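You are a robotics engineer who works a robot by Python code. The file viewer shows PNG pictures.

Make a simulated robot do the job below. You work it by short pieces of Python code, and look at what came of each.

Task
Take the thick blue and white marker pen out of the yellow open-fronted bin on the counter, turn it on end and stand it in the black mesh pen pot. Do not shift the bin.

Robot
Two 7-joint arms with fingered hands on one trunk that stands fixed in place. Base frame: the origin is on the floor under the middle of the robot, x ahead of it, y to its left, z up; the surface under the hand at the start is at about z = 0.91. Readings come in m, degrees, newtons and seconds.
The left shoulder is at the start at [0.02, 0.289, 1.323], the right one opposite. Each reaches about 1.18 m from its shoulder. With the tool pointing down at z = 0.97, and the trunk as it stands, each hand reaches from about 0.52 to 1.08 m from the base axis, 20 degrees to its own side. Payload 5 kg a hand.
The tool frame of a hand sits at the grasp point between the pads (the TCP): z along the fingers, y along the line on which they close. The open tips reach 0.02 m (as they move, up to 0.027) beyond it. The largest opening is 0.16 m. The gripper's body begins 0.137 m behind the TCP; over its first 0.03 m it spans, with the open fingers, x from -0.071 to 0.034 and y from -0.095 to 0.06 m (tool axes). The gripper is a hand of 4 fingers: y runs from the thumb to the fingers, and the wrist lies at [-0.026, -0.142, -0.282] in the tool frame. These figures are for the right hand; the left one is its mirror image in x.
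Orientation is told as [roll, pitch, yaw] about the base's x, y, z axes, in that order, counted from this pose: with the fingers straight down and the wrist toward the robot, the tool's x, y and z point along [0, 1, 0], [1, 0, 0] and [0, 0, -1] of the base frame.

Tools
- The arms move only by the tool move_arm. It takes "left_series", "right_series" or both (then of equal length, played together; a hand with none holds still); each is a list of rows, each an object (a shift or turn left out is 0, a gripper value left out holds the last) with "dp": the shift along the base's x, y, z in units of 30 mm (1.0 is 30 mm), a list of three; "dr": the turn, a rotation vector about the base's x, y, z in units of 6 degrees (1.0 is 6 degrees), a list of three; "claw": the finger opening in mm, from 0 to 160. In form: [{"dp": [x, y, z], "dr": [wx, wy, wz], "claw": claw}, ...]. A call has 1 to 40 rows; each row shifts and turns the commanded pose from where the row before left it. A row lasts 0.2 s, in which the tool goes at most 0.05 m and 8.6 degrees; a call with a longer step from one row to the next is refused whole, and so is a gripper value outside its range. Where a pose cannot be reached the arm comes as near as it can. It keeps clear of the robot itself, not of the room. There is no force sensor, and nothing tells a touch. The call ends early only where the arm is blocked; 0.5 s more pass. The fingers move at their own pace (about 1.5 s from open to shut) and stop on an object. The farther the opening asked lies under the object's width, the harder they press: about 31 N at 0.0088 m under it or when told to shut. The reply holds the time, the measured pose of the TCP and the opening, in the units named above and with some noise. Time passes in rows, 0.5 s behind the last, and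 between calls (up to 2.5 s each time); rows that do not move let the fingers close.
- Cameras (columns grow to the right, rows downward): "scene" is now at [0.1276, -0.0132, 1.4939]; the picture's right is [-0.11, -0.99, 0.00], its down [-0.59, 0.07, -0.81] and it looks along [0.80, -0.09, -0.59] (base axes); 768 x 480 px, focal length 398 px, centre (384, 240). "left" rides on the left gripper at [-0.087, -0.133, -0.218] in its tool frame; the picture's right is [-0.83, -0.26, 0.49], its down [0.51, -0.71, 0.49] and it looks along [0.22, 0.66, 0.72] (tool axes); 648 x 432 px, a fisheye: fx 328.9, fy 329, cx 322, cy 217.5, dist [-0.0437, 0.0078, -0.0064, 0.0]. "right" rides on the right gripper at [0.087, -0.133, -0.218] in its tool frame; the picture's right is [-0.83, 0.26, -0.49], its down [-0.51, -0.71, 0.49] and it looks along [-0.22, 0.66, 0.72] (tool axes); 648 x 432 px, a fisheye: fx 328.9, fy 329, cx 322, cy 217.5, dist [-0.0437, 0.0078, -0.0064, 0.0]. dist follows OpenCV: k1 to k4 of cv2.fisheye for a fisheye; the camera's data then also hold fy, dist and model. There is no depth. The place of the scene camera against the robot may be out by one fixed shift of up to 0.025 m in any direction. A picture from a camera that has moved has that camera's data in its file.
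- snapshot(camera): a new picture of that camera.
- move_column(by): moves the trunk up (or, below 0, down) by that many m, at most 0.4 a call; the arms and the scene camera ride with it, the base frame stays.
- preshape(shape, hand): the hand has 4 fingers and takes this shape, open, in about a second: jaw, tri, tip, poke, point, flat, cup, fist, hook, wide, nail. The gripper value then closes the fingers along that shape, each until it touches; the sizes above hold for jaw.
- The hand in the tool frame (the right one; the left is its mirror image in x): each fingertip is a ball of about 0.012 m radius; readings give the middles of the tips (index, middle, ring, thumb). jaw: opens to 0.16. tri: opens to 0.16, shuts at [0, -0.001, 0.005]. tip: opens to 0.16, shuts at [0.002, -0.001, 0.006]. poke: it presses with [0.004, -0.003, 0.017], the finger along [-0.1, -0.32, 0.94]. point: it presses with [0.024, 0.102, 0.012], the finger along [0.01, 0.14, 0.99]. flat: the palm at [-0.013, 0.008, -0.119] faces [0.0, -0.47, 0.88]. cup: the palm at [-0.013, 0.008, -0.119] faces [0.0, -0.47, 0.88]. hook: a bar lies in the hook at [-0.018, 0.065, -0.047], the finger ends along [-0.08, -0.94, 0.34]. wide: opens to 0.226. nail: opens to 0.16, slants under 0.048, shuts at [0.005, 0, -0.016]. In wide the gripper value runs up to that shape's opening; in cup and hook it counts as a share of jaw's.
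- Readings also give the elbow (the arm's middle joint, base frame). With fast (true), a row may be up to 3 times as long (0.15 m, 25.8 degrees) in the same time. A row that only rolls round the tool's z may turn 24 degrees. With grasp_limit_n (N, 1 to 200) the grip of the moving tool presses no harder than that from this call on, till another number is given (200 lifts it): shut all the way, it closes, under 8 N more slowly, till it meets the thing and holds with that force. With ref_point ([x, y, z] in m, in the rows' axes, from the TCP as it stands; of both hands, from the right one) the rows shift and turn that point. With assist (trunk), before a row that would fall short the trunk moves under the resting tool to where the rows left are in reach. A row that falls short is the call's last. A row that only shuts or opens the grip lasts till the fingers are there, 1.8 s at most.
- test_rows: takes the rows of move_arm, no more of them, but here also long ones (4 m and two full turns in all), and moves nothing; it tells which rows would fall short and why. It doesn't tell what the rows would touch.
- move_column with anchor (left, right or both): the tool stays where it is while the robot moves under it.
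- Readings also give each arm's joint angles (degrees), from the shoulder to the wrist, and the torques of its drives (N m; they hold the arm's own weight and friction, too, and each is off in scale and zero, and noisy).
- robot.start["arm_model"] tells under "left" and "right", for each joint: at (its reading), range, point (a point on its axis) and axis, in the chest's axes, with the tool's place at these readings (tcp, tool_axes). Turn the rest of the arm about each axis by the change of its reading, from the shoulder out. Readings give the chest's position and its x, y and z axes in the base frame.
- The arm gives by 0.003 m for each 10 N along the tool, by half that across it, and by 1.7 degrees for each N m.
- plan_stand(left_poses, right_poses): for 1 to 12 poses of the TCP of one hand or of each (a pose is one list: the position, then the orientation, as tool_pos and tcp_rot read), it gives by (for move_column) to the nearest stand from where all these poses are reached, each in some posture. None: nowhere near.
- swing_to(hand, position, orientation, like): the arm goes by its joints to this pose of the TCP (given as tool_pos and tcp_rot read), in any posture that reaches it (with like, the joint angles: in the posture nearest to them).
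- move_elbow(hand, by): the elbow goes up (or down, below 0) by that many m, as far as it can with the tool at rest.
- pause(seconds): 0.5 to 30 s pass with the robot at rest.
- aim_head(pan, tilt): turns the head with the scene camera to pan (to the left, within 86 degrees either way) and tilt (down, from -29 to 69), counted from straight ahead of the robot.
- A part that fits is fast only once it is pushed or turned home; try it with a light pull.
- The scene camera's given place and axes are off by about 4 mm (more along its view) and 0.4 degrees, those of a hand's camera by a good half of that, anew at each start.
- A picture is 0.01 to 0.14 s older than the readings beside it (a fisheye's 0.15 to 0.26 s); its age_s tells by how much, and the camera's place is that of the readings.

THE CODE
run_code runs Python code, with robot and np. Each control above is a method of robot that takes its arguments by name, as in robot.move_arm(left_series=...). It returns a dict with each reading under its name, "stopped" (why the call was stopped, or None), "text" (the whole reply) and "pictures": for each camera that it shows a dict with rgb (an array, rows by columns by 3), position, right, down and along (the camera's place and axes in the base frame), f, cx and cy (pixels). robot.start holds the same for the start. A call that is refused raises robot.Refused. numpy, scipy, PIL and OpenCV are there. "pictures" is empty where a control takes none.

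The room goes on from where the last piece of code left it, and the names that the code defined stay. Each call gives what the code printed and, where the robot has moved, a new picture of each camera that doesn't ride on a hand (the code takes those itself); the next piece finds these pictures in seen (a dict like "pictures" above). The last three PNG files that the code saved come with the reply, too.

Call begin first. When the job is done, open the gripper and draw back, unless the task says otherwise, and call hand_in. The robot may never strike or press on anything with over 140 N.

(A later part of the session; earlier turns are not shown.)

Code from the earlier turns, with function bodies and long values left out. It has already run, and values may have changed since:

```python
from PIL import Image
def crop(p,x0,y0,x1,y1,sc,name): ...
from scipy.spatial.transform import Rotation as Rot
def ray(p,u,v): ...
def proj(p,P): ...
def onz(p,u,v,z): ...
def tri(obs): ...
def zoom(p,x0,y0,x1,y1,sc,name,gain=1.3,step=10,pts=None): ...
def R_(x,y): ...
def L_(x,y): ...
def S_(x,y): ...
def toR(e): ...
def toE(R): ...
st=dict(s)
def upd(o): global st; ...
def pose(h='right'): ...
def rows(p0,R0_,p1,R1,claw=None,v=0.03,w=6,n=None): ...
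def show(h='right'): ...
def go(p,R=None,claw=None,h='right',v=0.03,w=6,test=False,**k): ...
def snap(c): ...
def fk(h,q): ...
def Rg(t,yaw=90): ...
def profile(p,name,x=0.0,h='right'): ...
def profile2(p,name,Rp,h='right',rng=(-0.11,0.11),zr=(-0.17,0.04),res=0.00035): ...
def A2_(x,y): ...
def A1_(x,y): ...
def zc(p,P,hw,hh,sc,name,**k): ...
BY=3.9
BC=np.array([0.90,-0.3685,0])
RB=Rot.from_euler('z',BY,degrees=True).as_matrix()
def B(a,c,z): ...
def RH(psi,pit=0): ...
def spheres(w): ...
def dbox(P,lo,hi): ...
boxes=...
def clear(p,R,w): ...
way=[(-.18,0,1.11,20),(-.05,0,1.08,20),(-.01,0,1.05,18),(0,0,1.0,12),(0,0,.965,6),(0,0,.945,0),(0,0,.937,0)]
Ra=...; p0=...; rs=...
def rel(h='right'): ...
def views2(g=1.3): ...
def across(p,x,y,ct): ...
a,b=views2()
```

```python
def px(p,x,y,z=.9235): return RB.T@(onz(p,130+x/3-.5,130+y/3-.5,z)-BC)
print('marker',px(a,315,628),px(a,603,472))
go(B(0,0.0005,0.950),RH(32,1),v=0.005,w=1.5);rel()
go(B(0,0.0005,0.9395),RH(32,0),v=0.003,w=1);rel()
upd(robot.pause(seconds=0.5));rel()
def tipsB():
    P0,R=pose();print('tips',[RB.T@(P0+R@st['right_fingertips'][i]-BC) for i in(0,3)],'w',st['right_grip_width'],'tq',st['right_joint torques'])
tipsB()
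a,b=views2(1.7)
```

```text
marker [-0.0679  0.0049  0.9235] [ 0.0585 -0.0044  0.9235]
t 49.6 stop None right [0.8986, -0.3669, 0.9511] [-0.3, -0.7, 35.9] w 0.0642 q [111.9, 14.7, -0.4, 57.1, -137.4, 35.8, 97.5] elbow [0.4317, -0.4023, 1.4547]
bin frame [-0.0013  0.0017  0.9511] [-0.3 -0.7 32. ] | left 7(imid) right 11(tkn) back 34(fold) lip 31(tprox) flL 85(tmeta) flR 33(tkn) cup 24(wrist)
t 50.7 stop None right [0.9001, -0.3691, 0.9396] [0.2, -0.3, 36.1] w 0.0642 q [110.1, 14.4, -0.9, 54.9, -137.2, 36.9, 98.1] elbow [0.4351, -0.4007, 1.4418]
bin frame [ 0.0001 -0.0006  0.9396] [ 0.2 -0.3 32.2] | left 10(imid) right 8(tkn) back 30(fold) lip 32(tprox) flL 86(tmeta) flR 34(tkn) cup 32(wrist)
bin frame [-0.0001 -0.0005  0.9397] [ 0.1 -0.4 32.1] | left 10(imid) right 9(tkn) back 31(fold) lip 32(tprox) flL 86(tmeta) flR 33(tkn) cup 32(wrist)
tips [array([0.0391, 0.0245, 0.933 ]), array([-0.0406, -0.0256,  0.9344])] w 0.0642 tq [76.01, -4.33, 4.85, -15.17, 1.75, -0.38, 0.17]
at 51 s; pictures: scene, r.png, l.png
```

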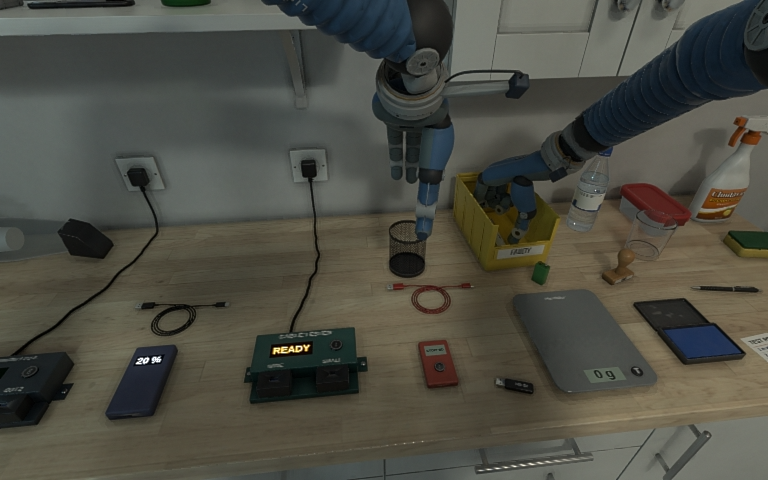

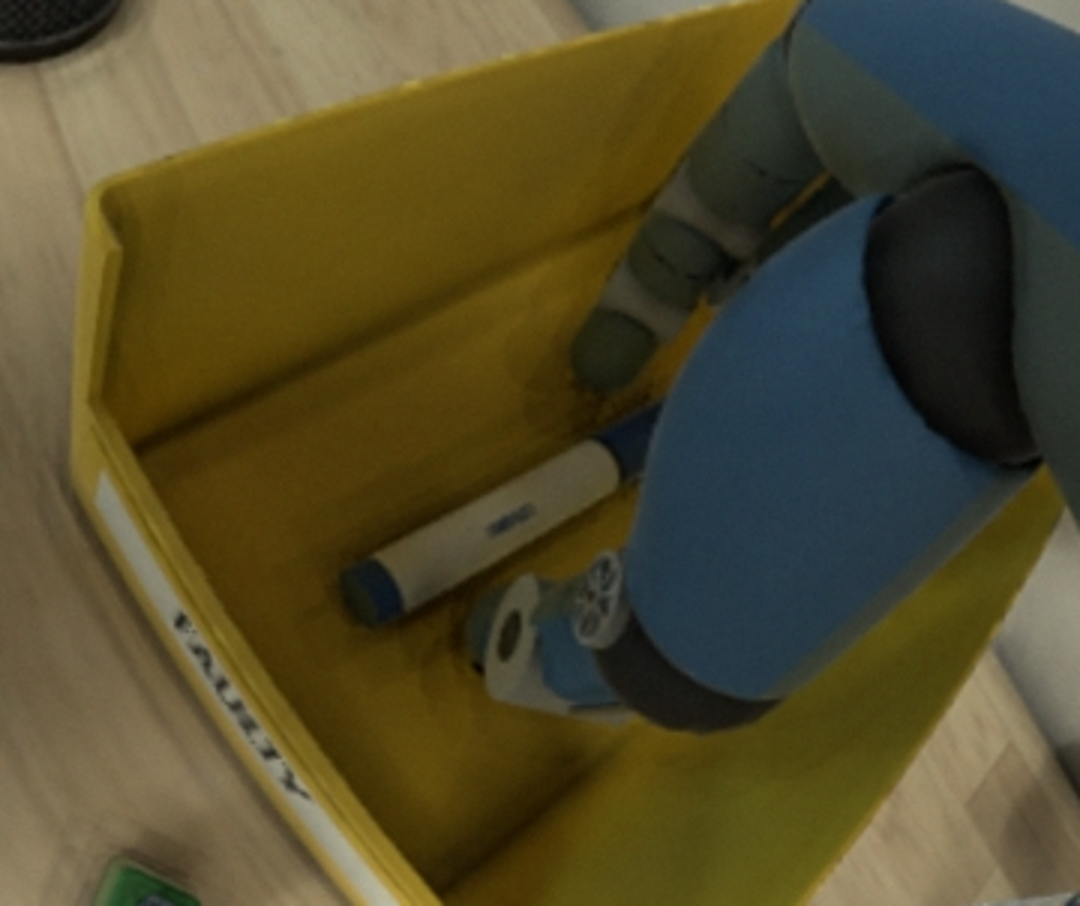

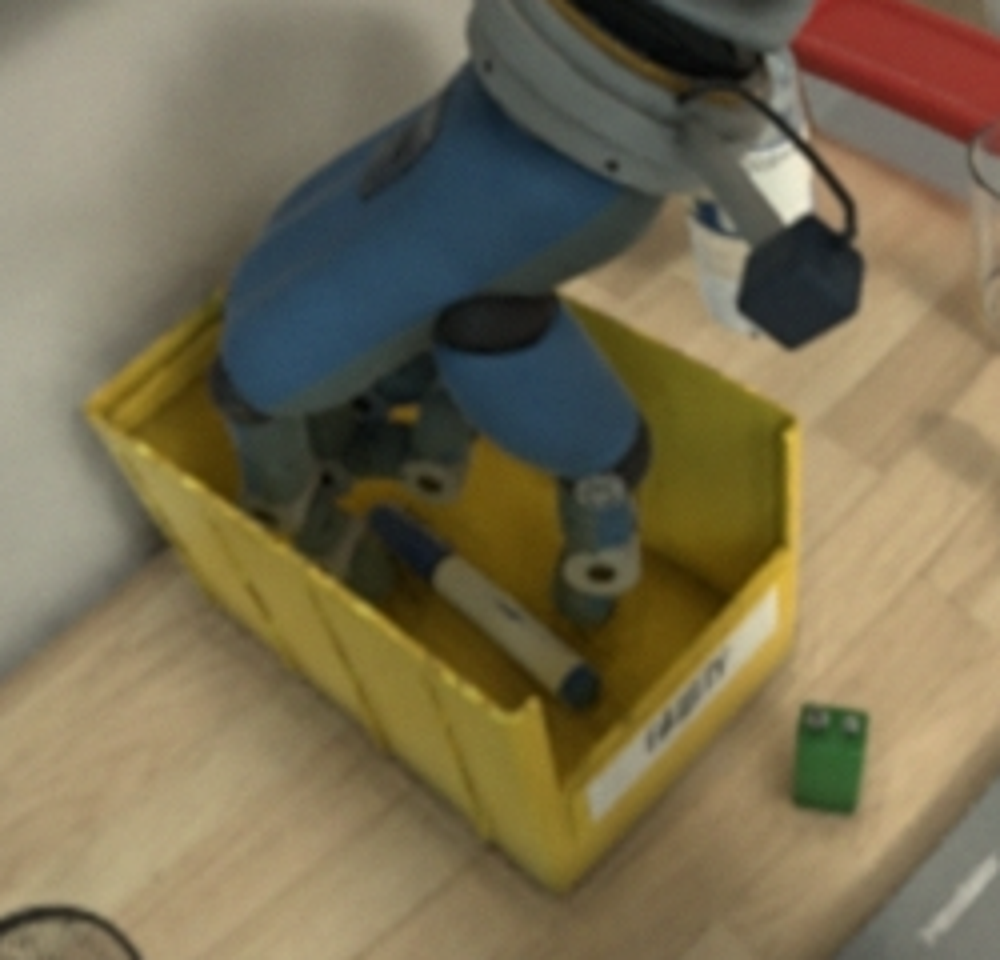

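```python
def dmove(d=(0,0,0),rv=(0,0,0),n=1,claw=None,h='right',**k):
    r_={'dp':(np.array(d)/n/0.03).tolist(),'dr':(np.array(rv)/n/6).tolist()}
    if claw is not None:r_['claw']=claw
    return upd(robot.move_arm(**{h+'_series':[dict(r_) for i in range(n)]},**k))
dmove((0,0,-0.0025),n=2);rel();tipsB()
upd(robot.move_arm(right_series=[{'claw':c} for c in(60,56,52,48,44,40,36)],grasp_limit_n=4));rel();tipsB()
a,b=views2(1.7)
```

```text
bin frame [-0.     -0.0004  0.9368] [ 0.1 -0.4 32.1] | left 9(imid) right 9(tkn) back 30(fold) lip 32(tprox) flL 86(tmeta) flR 33(tkn) cup 35(wrist)
tips [array([0.0392, 0.0246, 0.9301]), array([-0.0405, -0.0256,  0.9315])] w 0.0642 tq [75.95, -5.44, 5.11, -15.14, 1.85, -0.44, 0.12]
bin frame [ 0.0001 -0.0003  0.9365] [ 0.1 -0.4 32.1] | left 14(imid) right 12(fold) back 30(fold) lip 41(tprox) flL 86(tmeta) flR 41(tkn) cup 35(wrist)
tips [array([0.0232, 0.0171, 0.9297]), array([-0.0257, -0.0167,  0.9308])] w 0.0341 tq [76.32, -5.03, 4.61, -15.18, 1.76, -0.24, 0.17]
at 56 s; pictures: scene, r.png, l.png
```

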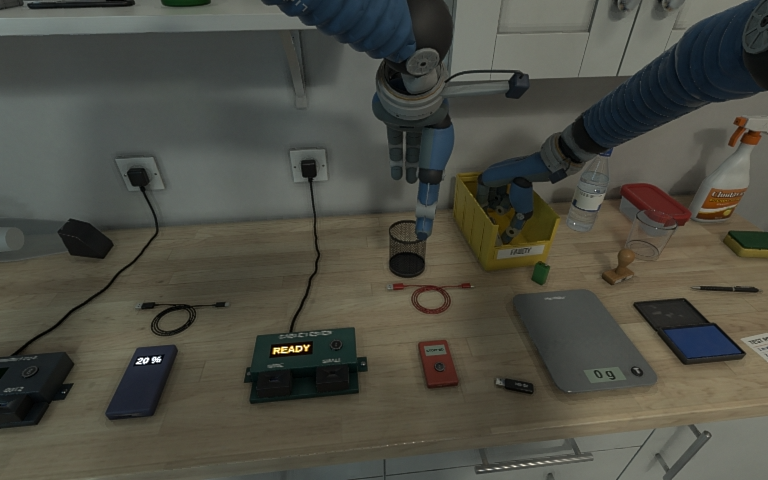

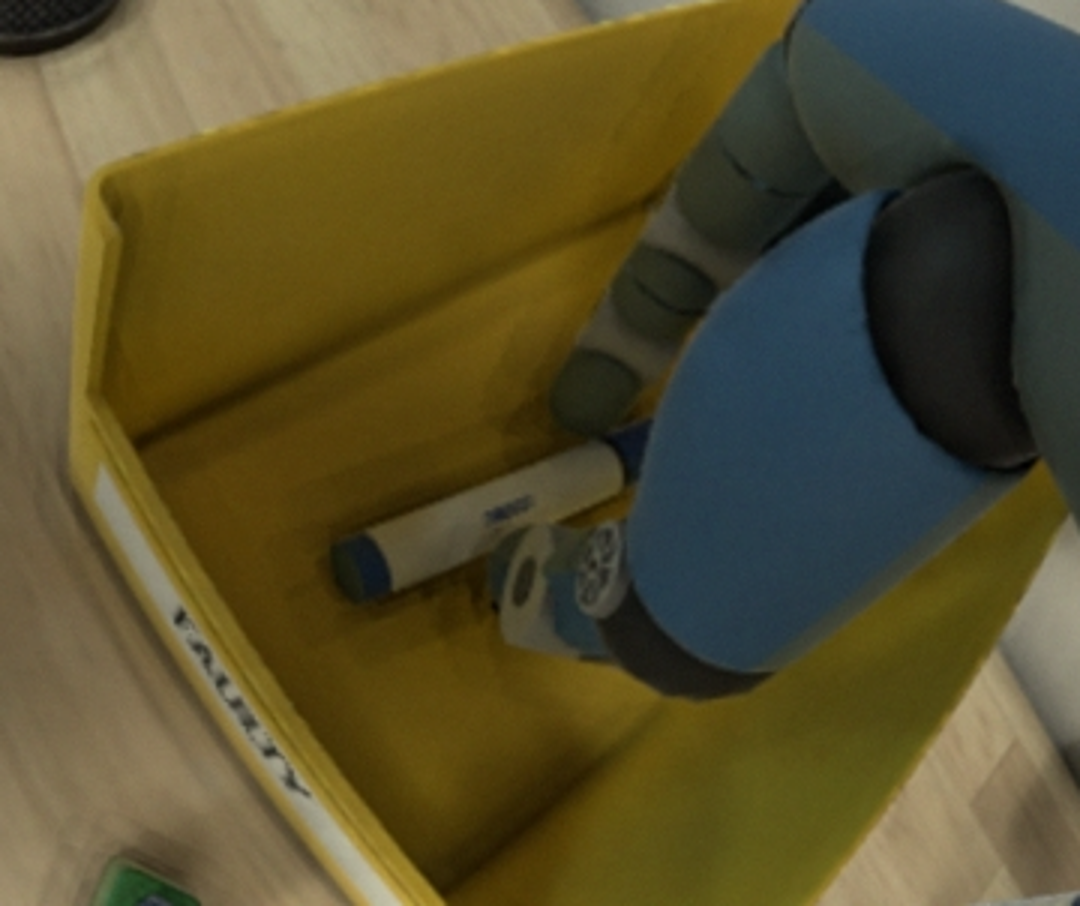

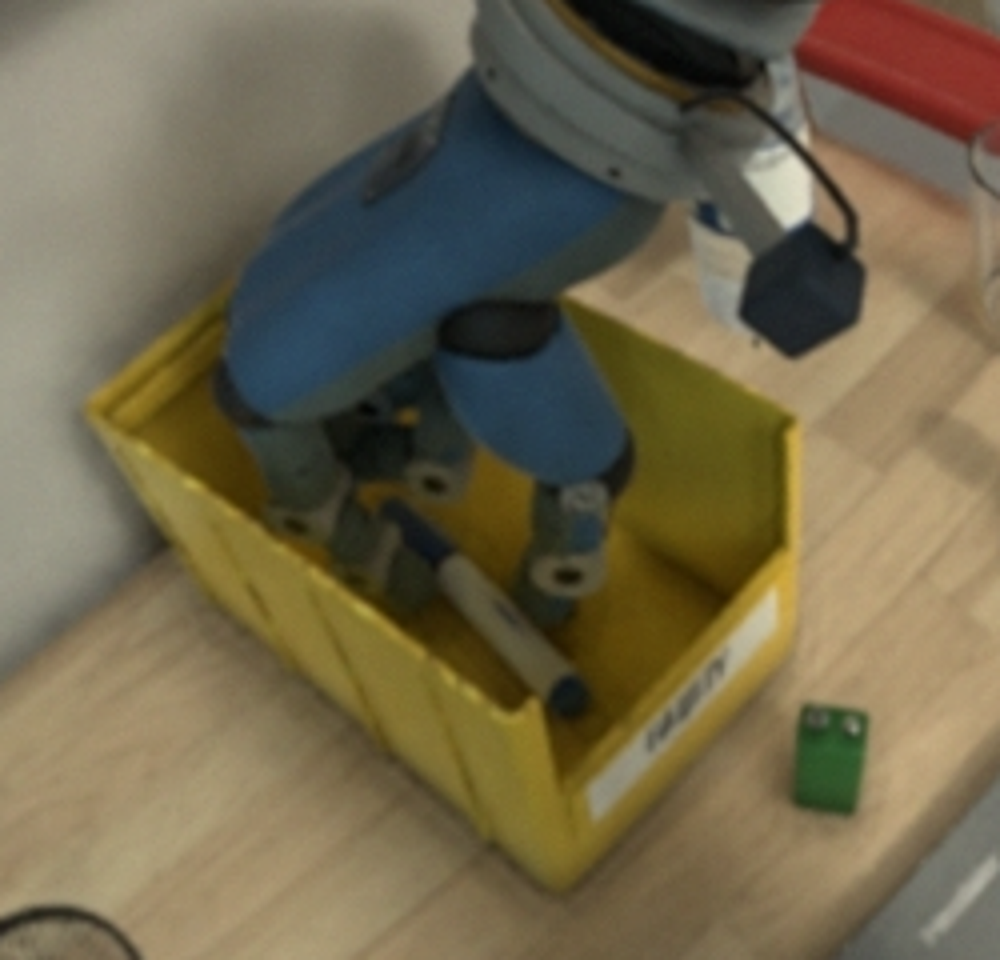

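```python
upd(robot.move_arm(right_series=[{'claw':c} for c in(32,28)]));tipsB()
dmove((0,0.001,0),(0,0,-12),n=6);rel();tipsB()
a,b=views2(1.7)
```

```text
tips [array([0.0193, 0.0146, 0.9309]), array([-0.0213, -0.0134,  0.9326])] w 0.0289 tq [77.11, -4.67, 4.79, -14.73, 1.75, -0.39, 0.15]
bin frame [0.     0.0004 0.9362] [-0.  -0.4 19.9] | left 23(iprox) right 8(fold) back 35(fold) lip 38(tprox) flL 73(tmeta) flR 44(tkn) cup 45(wrist)
tips [array([0.0236, 0.011 , 0.9287]), array([-0.0263, -0.0098,  0.932 ])] w 0.0279 tq [75.1, -5.5, 3.31, -15.03, 1.22, -0.76, 0.17]
at 59 s; pictures: scene, r.png, l.png
```

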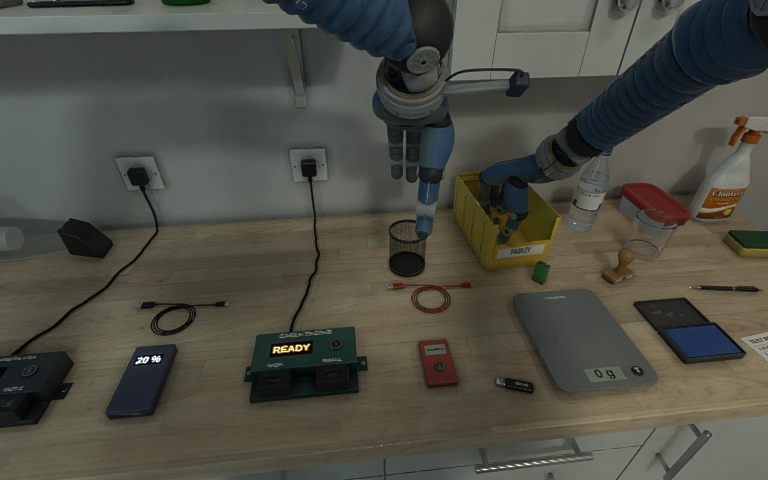

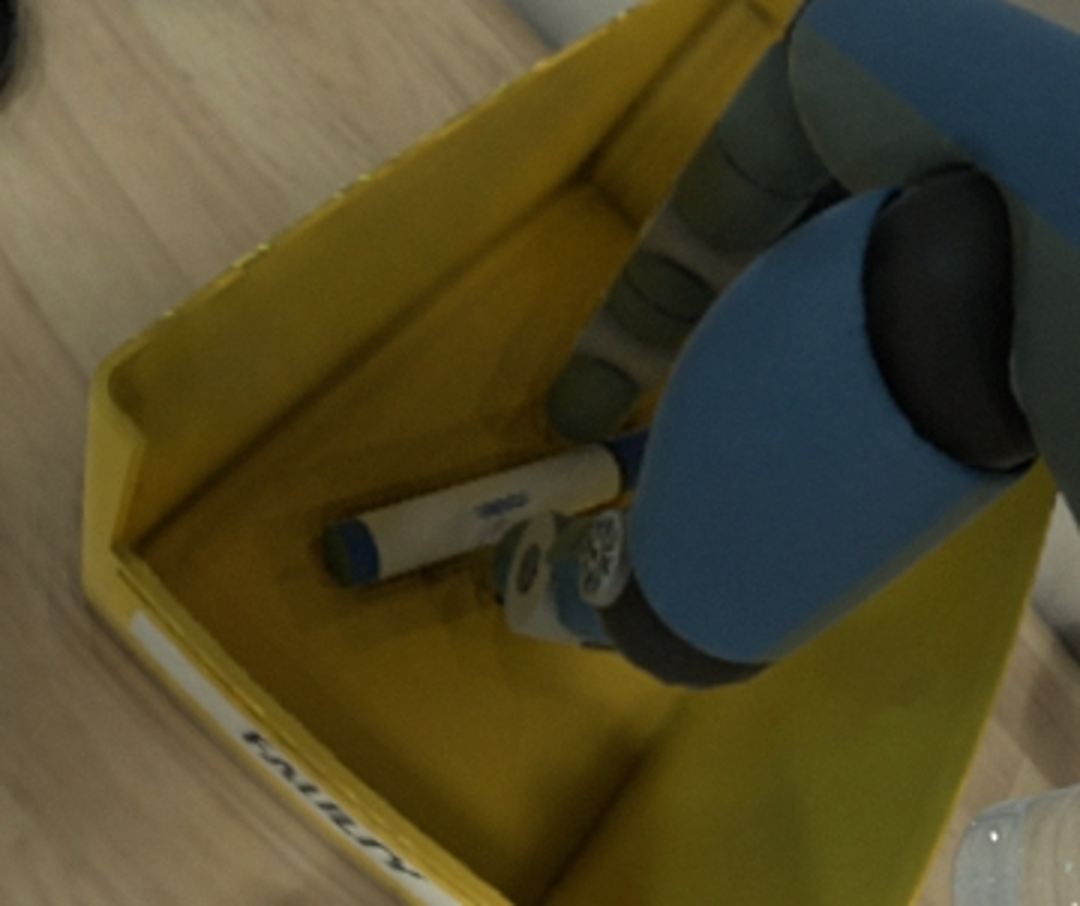

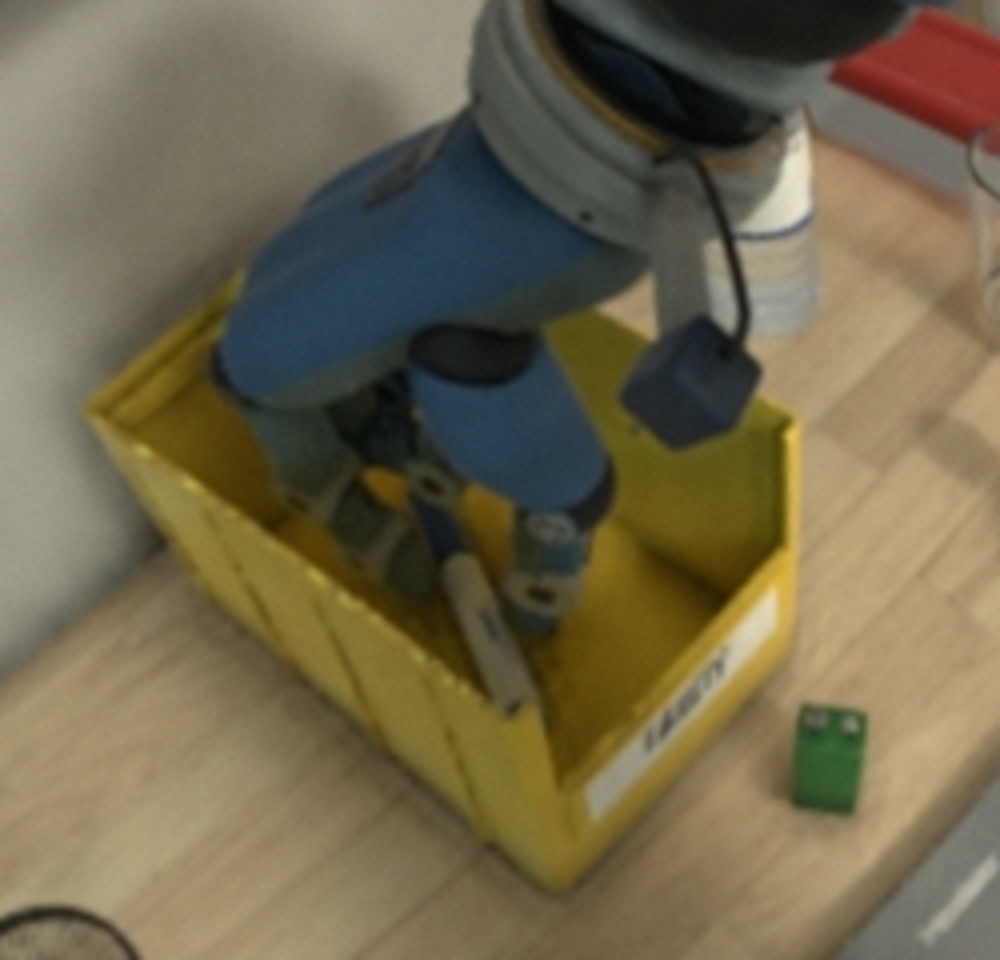

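```python
def mk(p,t,j):
    T=px(p,*t);J=px(p,*j);d=(J-T)/np.linalg.norm(J-T);print('tail',T,'cap end',T+d*.134,'centre',T+d*.067,'angle',np.degrees(np.arctan2(d[1],d[0])))
mk(a,(338,553),(600,473))
upd(robot.move_arm(right_series=[{'claw':24}]));tipsB()
dmove((0,0.001,0),(0,0,-6),n=4);rel();tipsB()
a,b=views2(1.7)
```

```text
tail [-0.062   0.0323  0.9235] cap end [ 0.0582 -0.027   0.9235] centre [-0.0019  0.0027  0.9235] angle -26.250288472301026
tips [array([0.0202, 0.0102, 0.9304]), array([-0.0243, -0.0075,  0.9315])] w 0.0262 tq [75.07, -5.45, 3.38, -15.13, 1.26, -0.75, 0.19]
bin frame [0.0016 0.0023 0.9366] [ 0.1  0.  14. ] | left 26(iprox) right 9(fold) back 36(fold) lip 39(tprox) flL 69(tmeta) flR 51(tkn) cup 46(wrist)
tips [array([0.0241, 0.0104, 0.9307]), array([-0.024 , -0.0042,  0.9319])] w 0.0239 tq [76.35, -4.46, 2.35, -14.87, 1.14, -1.17, 0.15]
at 62 s; pictures: scene, r.png, l.png
```

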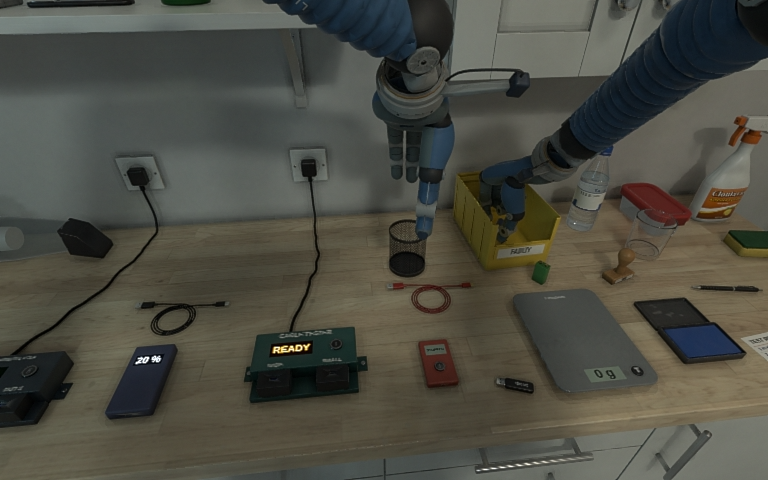

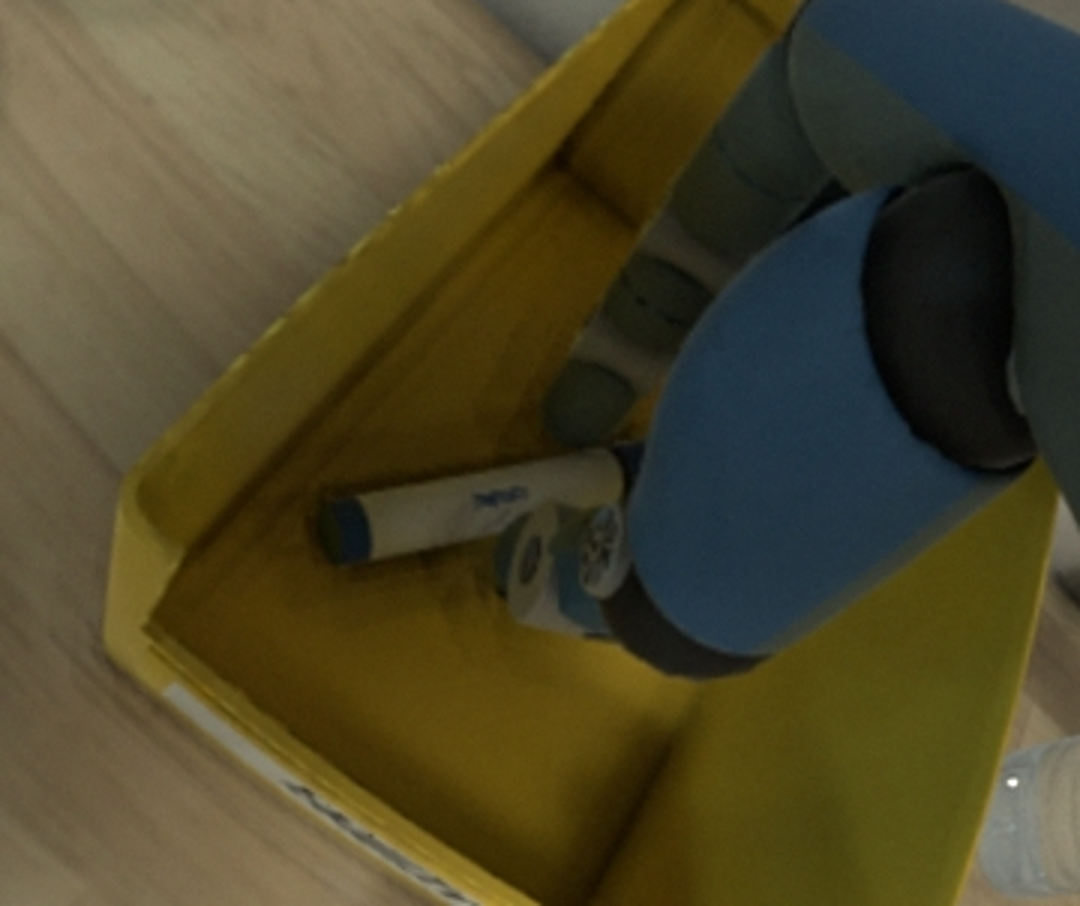

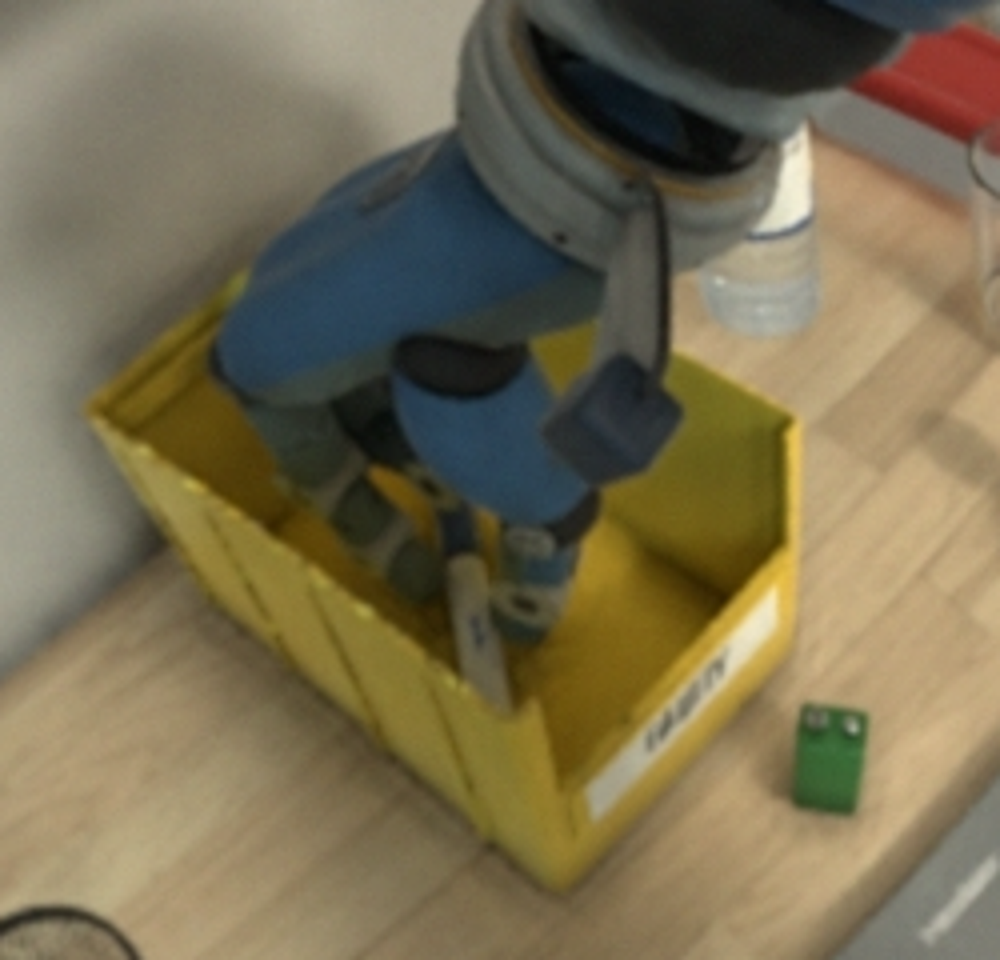

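```python
mk(a,(335,530),(600,475))
dmove((0,0,0),(0,0,-9),n=6);rel();tipsB()
a,b=views2(1.7)
```

```text
tail [-0.0545  0.0453  0.9235] cap end [ 0.0531 -0.0346  0.9235] centre [-0.0007  0.0053  0.9235] angle -36.55786445882703
bin frame [0.0018 0.0023 0.9369] [ 0.2 -0.2  5.1] | left 33(iprox) right 8(fold) back 35(imid) lip 38(tprox) flL 61(tmeta) flR 56(tkn) cup 52(wrist)
tips [array([0.0253, 0.0068, 0.9311]), array([-0.0245, -0.0001,  0.9321])] w 0.0239 tq [75.05, -4.99, -0.22, -15.21, 0.73, -1.58, 0.19]
at 63 s; pictures: scene, r.png, l.png
```

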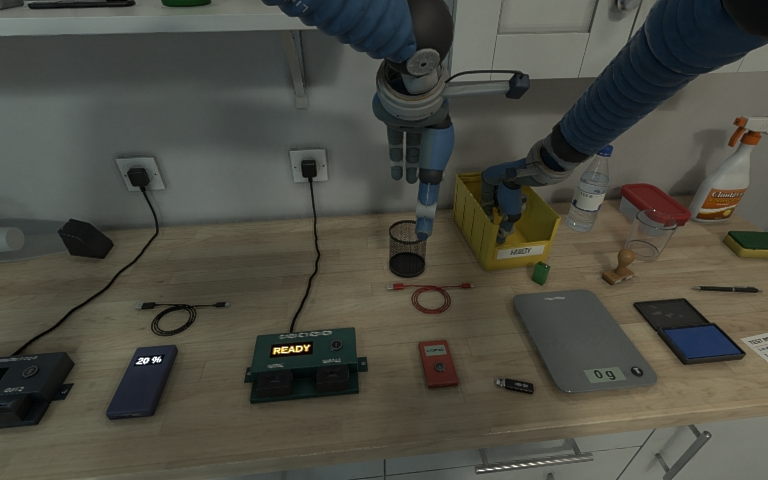

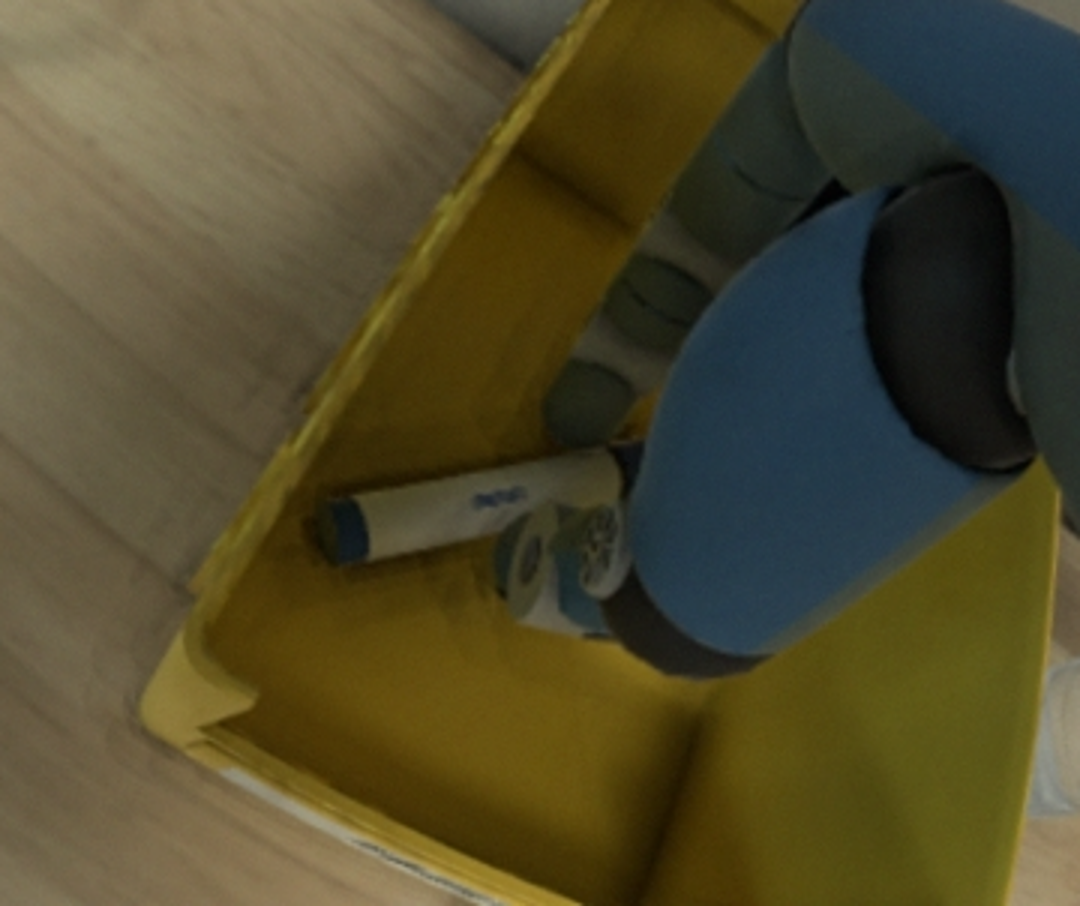

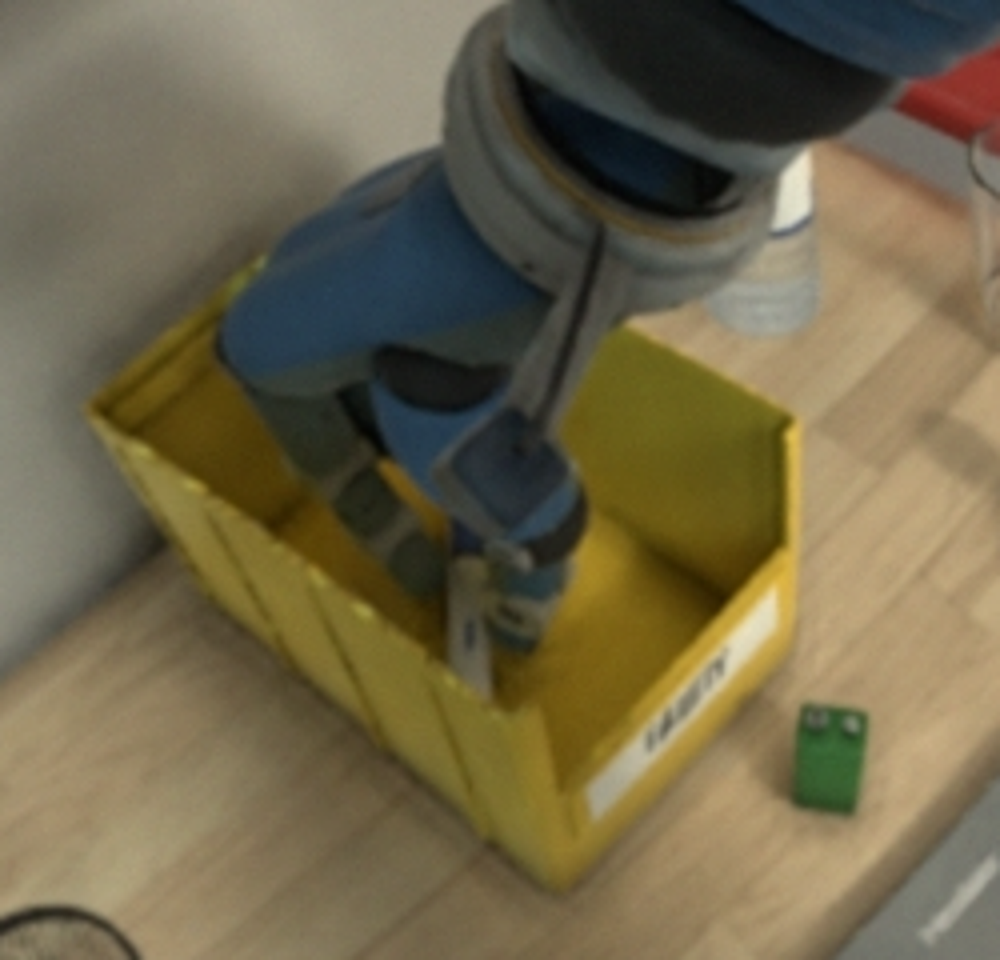

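```python
mk(a,(334,531),(600,475))
dmove((-0.0005,-0.001,0),(0,0,25),n=10,claw=27);rel();tipsB()
go(B(0.0,0.0012,0.9345),RH(40),v=0.001,w=2);rel();tipsB()
upd(robot.pause(seconds=0.5));rel();tipsB()
a,b=views2(1.7)
```

```text
tail [-0.0478  0.0524  0.9235] cap end [ 0.0465 -0.0428  0.9235] centre [-0.0007  0.0048  0.9235] angle -45.28291004980801
bin frame [-0.0019  0.0018  0.9342] [ 0.  -0.2 29.9] | left 14(iprox) right 13(fold) back 32(fold) lip 40(tprox) flL 80(tmeta) flR 42(tkn) cup 39(wrist)
tips [array([0.0193, 0.0166, 0.928 ]), array([-0.0256, -0.0119,  0.9293])] w 0.028 tq [77.19, -5.72, 4.59, -14.81, 1.74, -0.48, 0.19]
t 68.1 stop None right [0.9008, -0.3671, 0.9364] [0.0, -0.1, 44.0] w 0.0281 q [106.7, 14.7, -0.6, 48.0, -138.9, 44.6, 94.4] elbow [0.446, -0.4045, 1.4169]
bin frame [0.0009 0.0013 0.9364] [-0.  -0.1 40.1] | left 8(imid) right 9(tkn) back 28(fold) lip 48(tprox) flL 92(tmeta) flR 46(tkn) cup 29(wrist)
tips [array([0.0191, 0.0196, 0.9301]), array([-0.02  , -0.0164,  0.9316])] w 0.0281 tq [77.11, -4.69, 4.77, -14.83, 1.99, -0.12, 0.15]
bin frame [0.001  0.0014 0.9364] [ 0.1  0.  40.1] | left 8(imid) right 9(tkn) back 27(fold) lip 49(tprox) flL 92(tmeta) flR 47(tkn) cup 29(wrist)
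tips [array([0.0192, 0.0197, 0.9301]), array([-0.0199, -0.0163,  0.9316])] w 0.0281 tq [78.45, -4.39, 4.84, -14.89, 2.1, -0.2, 0.14]
at 69 s; pictures: scene, r.png, l.png
```

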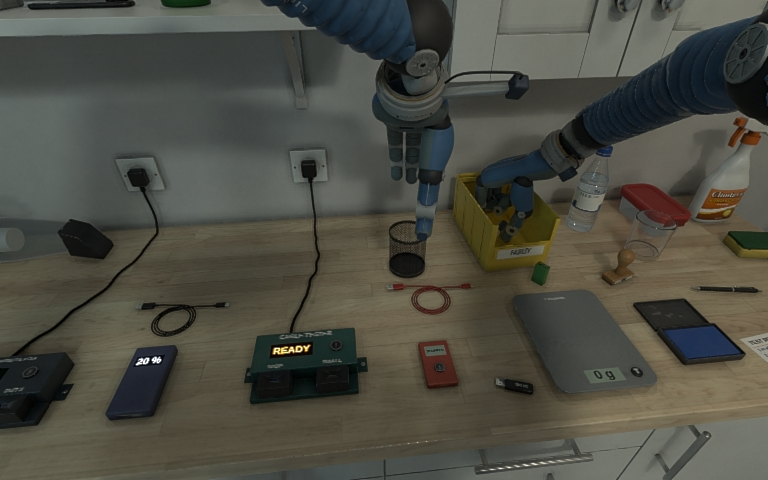

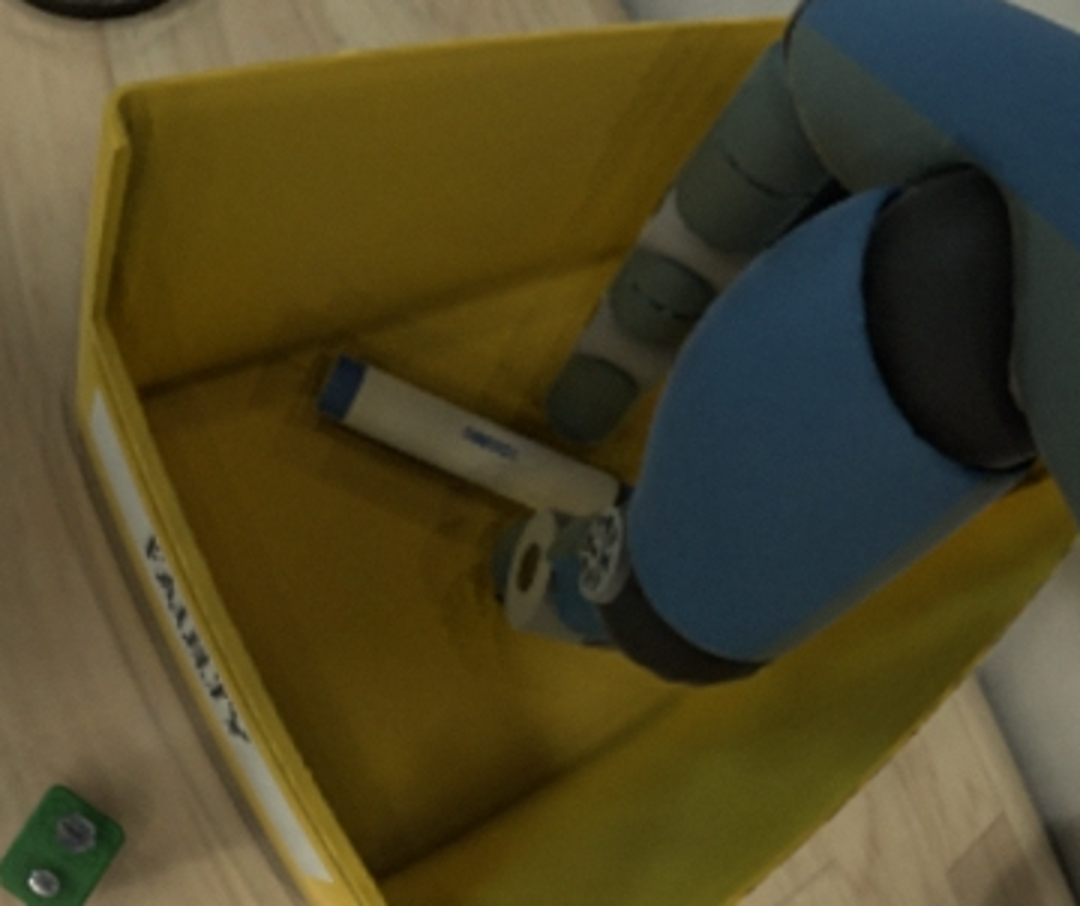

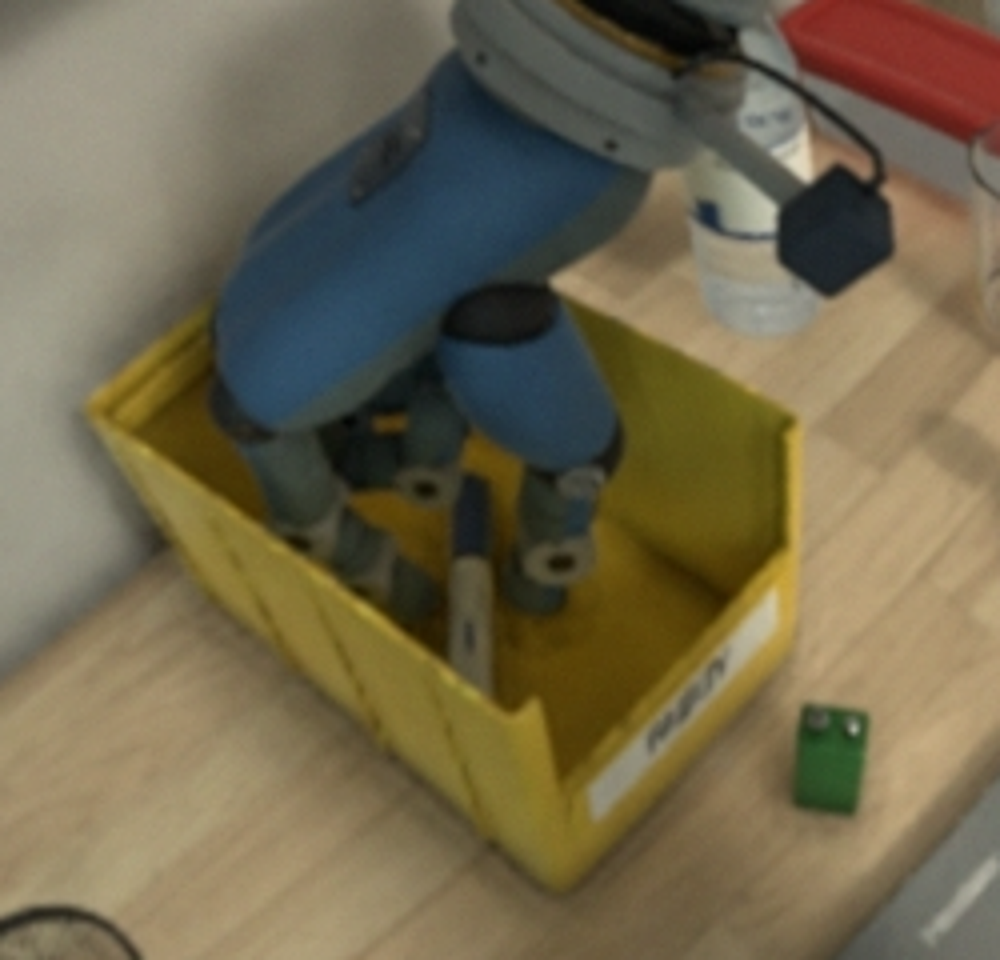

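```python
for i in range(3):
    dmove((0,0,-0.001));print(st['right_tool_pos'],st['right_tcp_rot']);tipsB()
```

```text
[0.9017, -0.3667, 0.9355] [0.0, 0.0, 44.0]
tips [array([0.0201, 0.0199, 0.9292]), array([-0.0191, -0.016 ,  0.9307])] w 0.0282 tq [76.3, -3.96, 4.96, -14.41, 2.01, -0.16, 0.13]
[0.9017, -0.3669, 0.936] [0.0, -0.1, 44.0]
tips [array([0.0194, 0.0193, 0.9288]), array([-0.0191, -0.0162,  0.9312])] w 0.0249 tq [73.34, -4.03, 4.57, -14.39, 1.84, -0.08, 0.09]
[0.9018, -0.3668, 0.9359] [0.1, -0.2, 44.0]
tips [array([0.0195, 0.0194, 0.9288]), array([-0.019 , -0.0161,  0.931 ])] w 0.0249 tq [73.25, -3.51, 3.91, -13.77, 1.67, -0.3, 0.08]
at 70 s; pictures: scene
```

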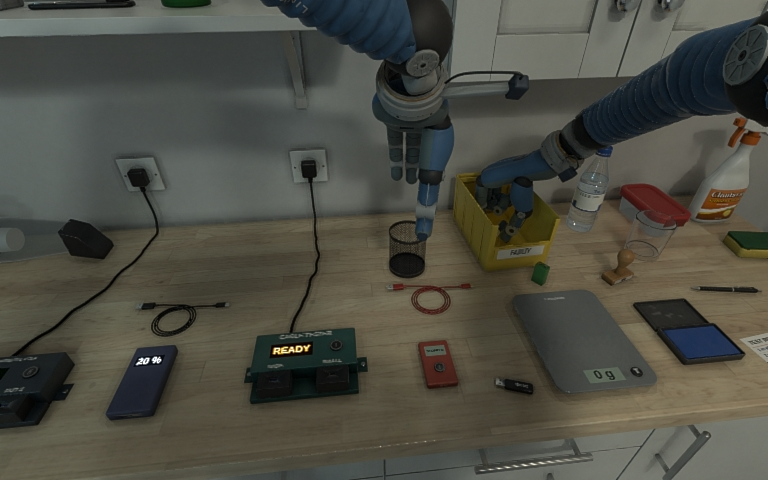

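```python
dmove((0,0,0.0013));print(st['right_tool_pos']);tipsB()
upd(robot.move_arm(right_series=[{'claw':0}],grasp_limit_n=6));print(st['right_tool_pos']);tipsB()
upd(robot.pause(seconds=1));print(st['right_tool_pos']);tipsB()
a,b=views2(1.7)
```

```text
[0.9005, -0.3676, 0.9344]
tips [array([0.0185, 0.0196, 0.9276]), array([-0.0203, -0.0169,  0.9296])] w 0.0298 tq [75.12, -4.86, 4.22, -14.5, 1.83, 0.22, 0.21]
[0.9006, -0.3663, 0.9333]
tips [array([0.0145, 0.0181, 0.9274]), array([-0.015 , -0.0106,  0.9309])] w 0.024 tq [77.35, -3.63, 4.91, -14.87, 2.01, -0.19, 0.13]
[0.9006, -0.3666, 0.9335]
tips [array([0.0124, 0.0177, 0.9271]), array([-0.013 , -0.009 ,  0.9296])] w 0.0187 tq [77.31, -4.73, 4.62, -14.72, 1.97, -0.15, 0.14]
at 73 s; pictures: scene, r.png, l.png
```

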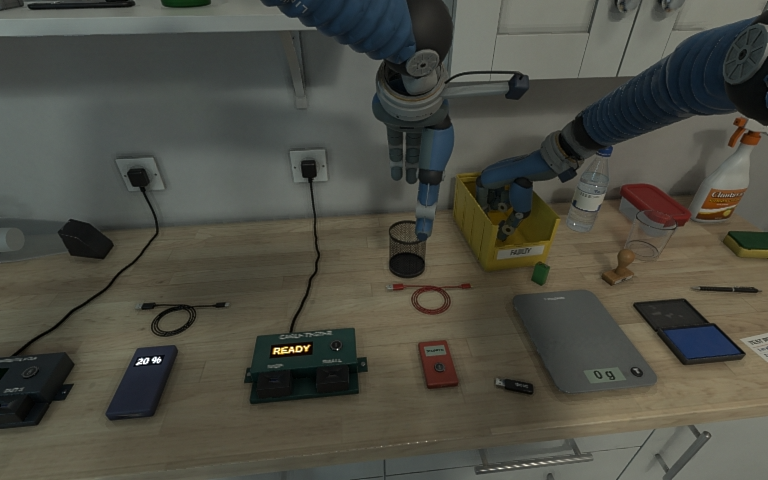

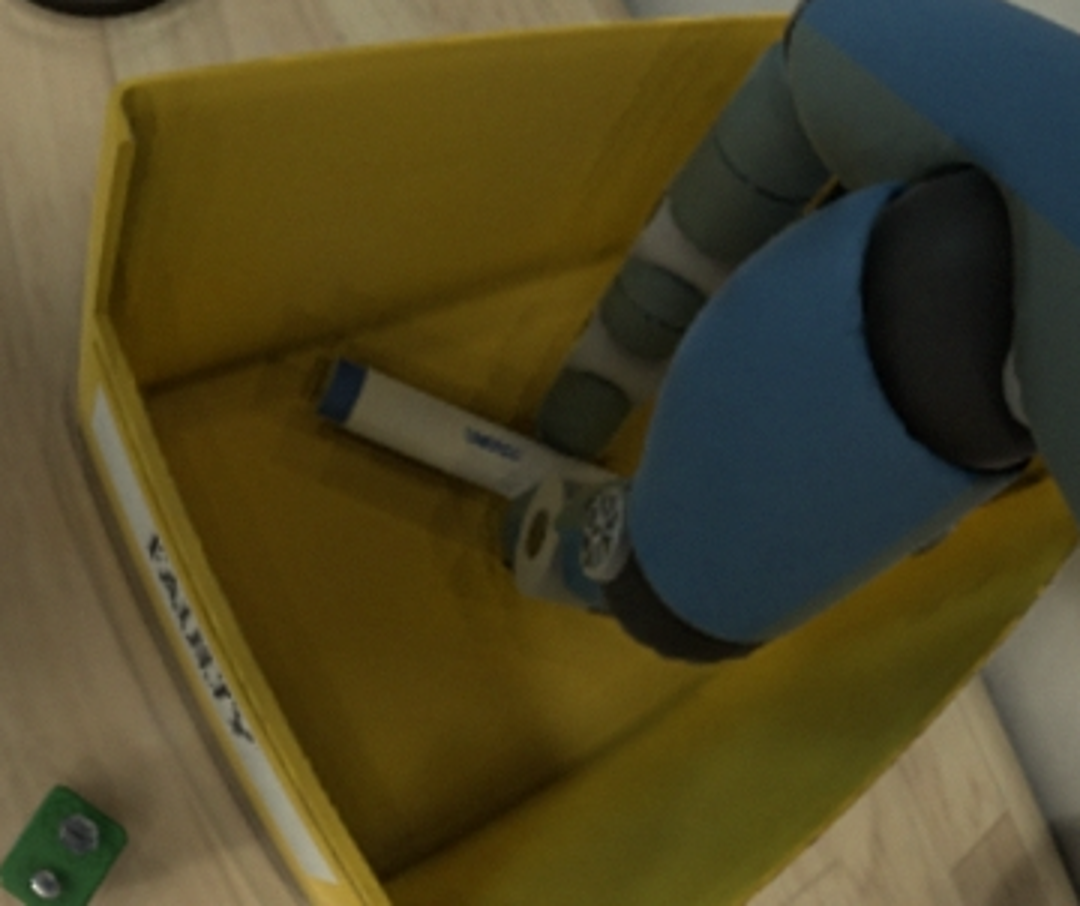

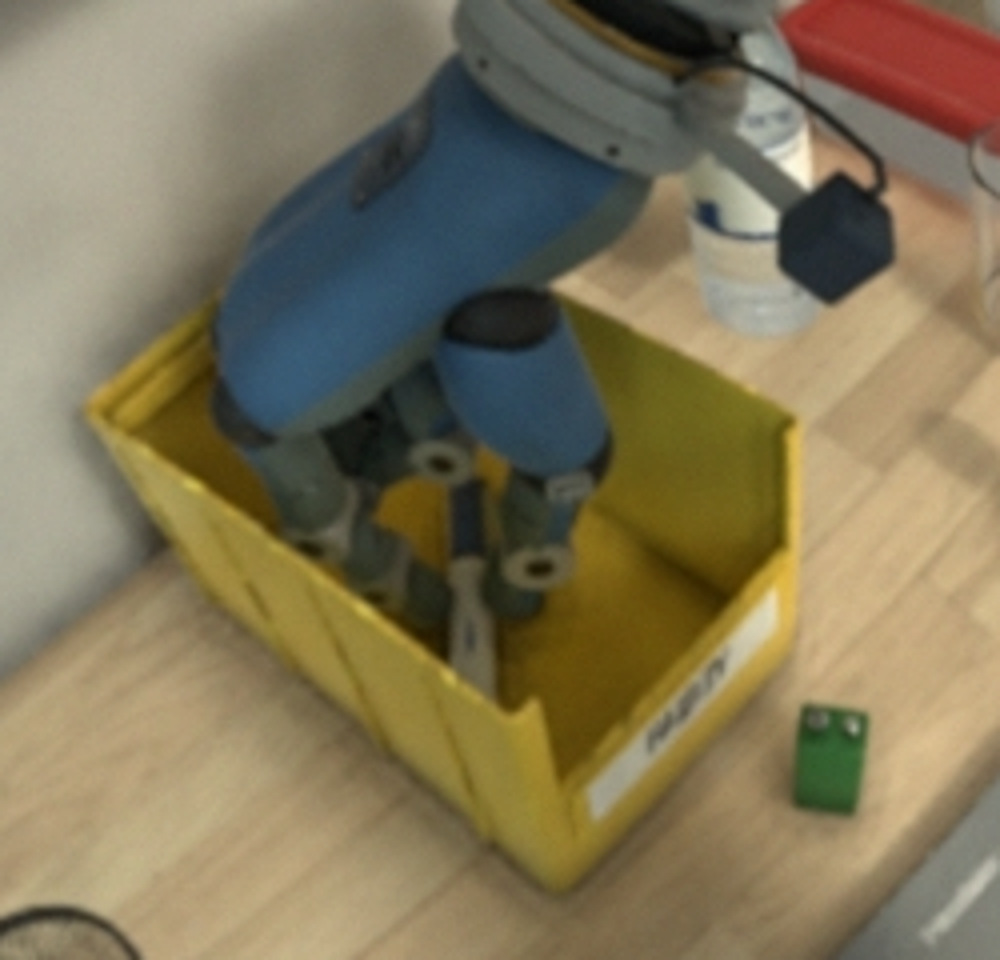

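```python
upd(robot.pause(seconds=0.5));print(st['right_fingertips']);tipsB()
dmove((0,0,0.02),n=7);rel();tipsB()
upd(robot.pause(seconds=0.5));rel();tipsB()
a,b=views2(1.7)
```

```text
[[0.0046, 0.0192, 0.0064], [-0.0154, -0.0025, -0.0923], [-0.045, -0.0074, -0.1027], [0.0005, -0.0175, 0.0039]]
tips [array([0.0125, 0.0177, 0.9271]), array([-0.0129, -0.009 ,  0.9296])] w 0.0187 tq [76.89, -5.1, 4.69, -14.92, 2.0, -0.05, 0.18]
bin frame [0.0008 0.0017 0.9542] [ 0.   0.  40.1] | left 10(imid) right 12(tkn) back 30(fold) lip 55(tprox) flL 95(tmeta) flR 50(tkn) cup 12(wrist)
tips [array([0.0128, 0.0152, 0.9481]), array([-0.0117, -0.0087,  0.9511])] w 0.0124 tq [76.87, -5.12, 3.47, -15.59, 2.02, 0.04, 0.22]
bin frame [0.0007 0.0018 0.954 ] [ 0.   0.  40.1] | left 10(imid) right 12(tkn) back 30(fold) lip 55(tprox) flL 95(tmeta) flR 50(tkn) cup 12(wrist)
tips [array([0.0079, 0.0121, 0.9485]), array([-0.0091, -0.0048,  0.9509])] w 0.0116 tq [77.86, -4.9, 3.67, -15.26, 2.08, -0.1, 0.17]
at 76 s; pictures: scene, r.png, l.png
```

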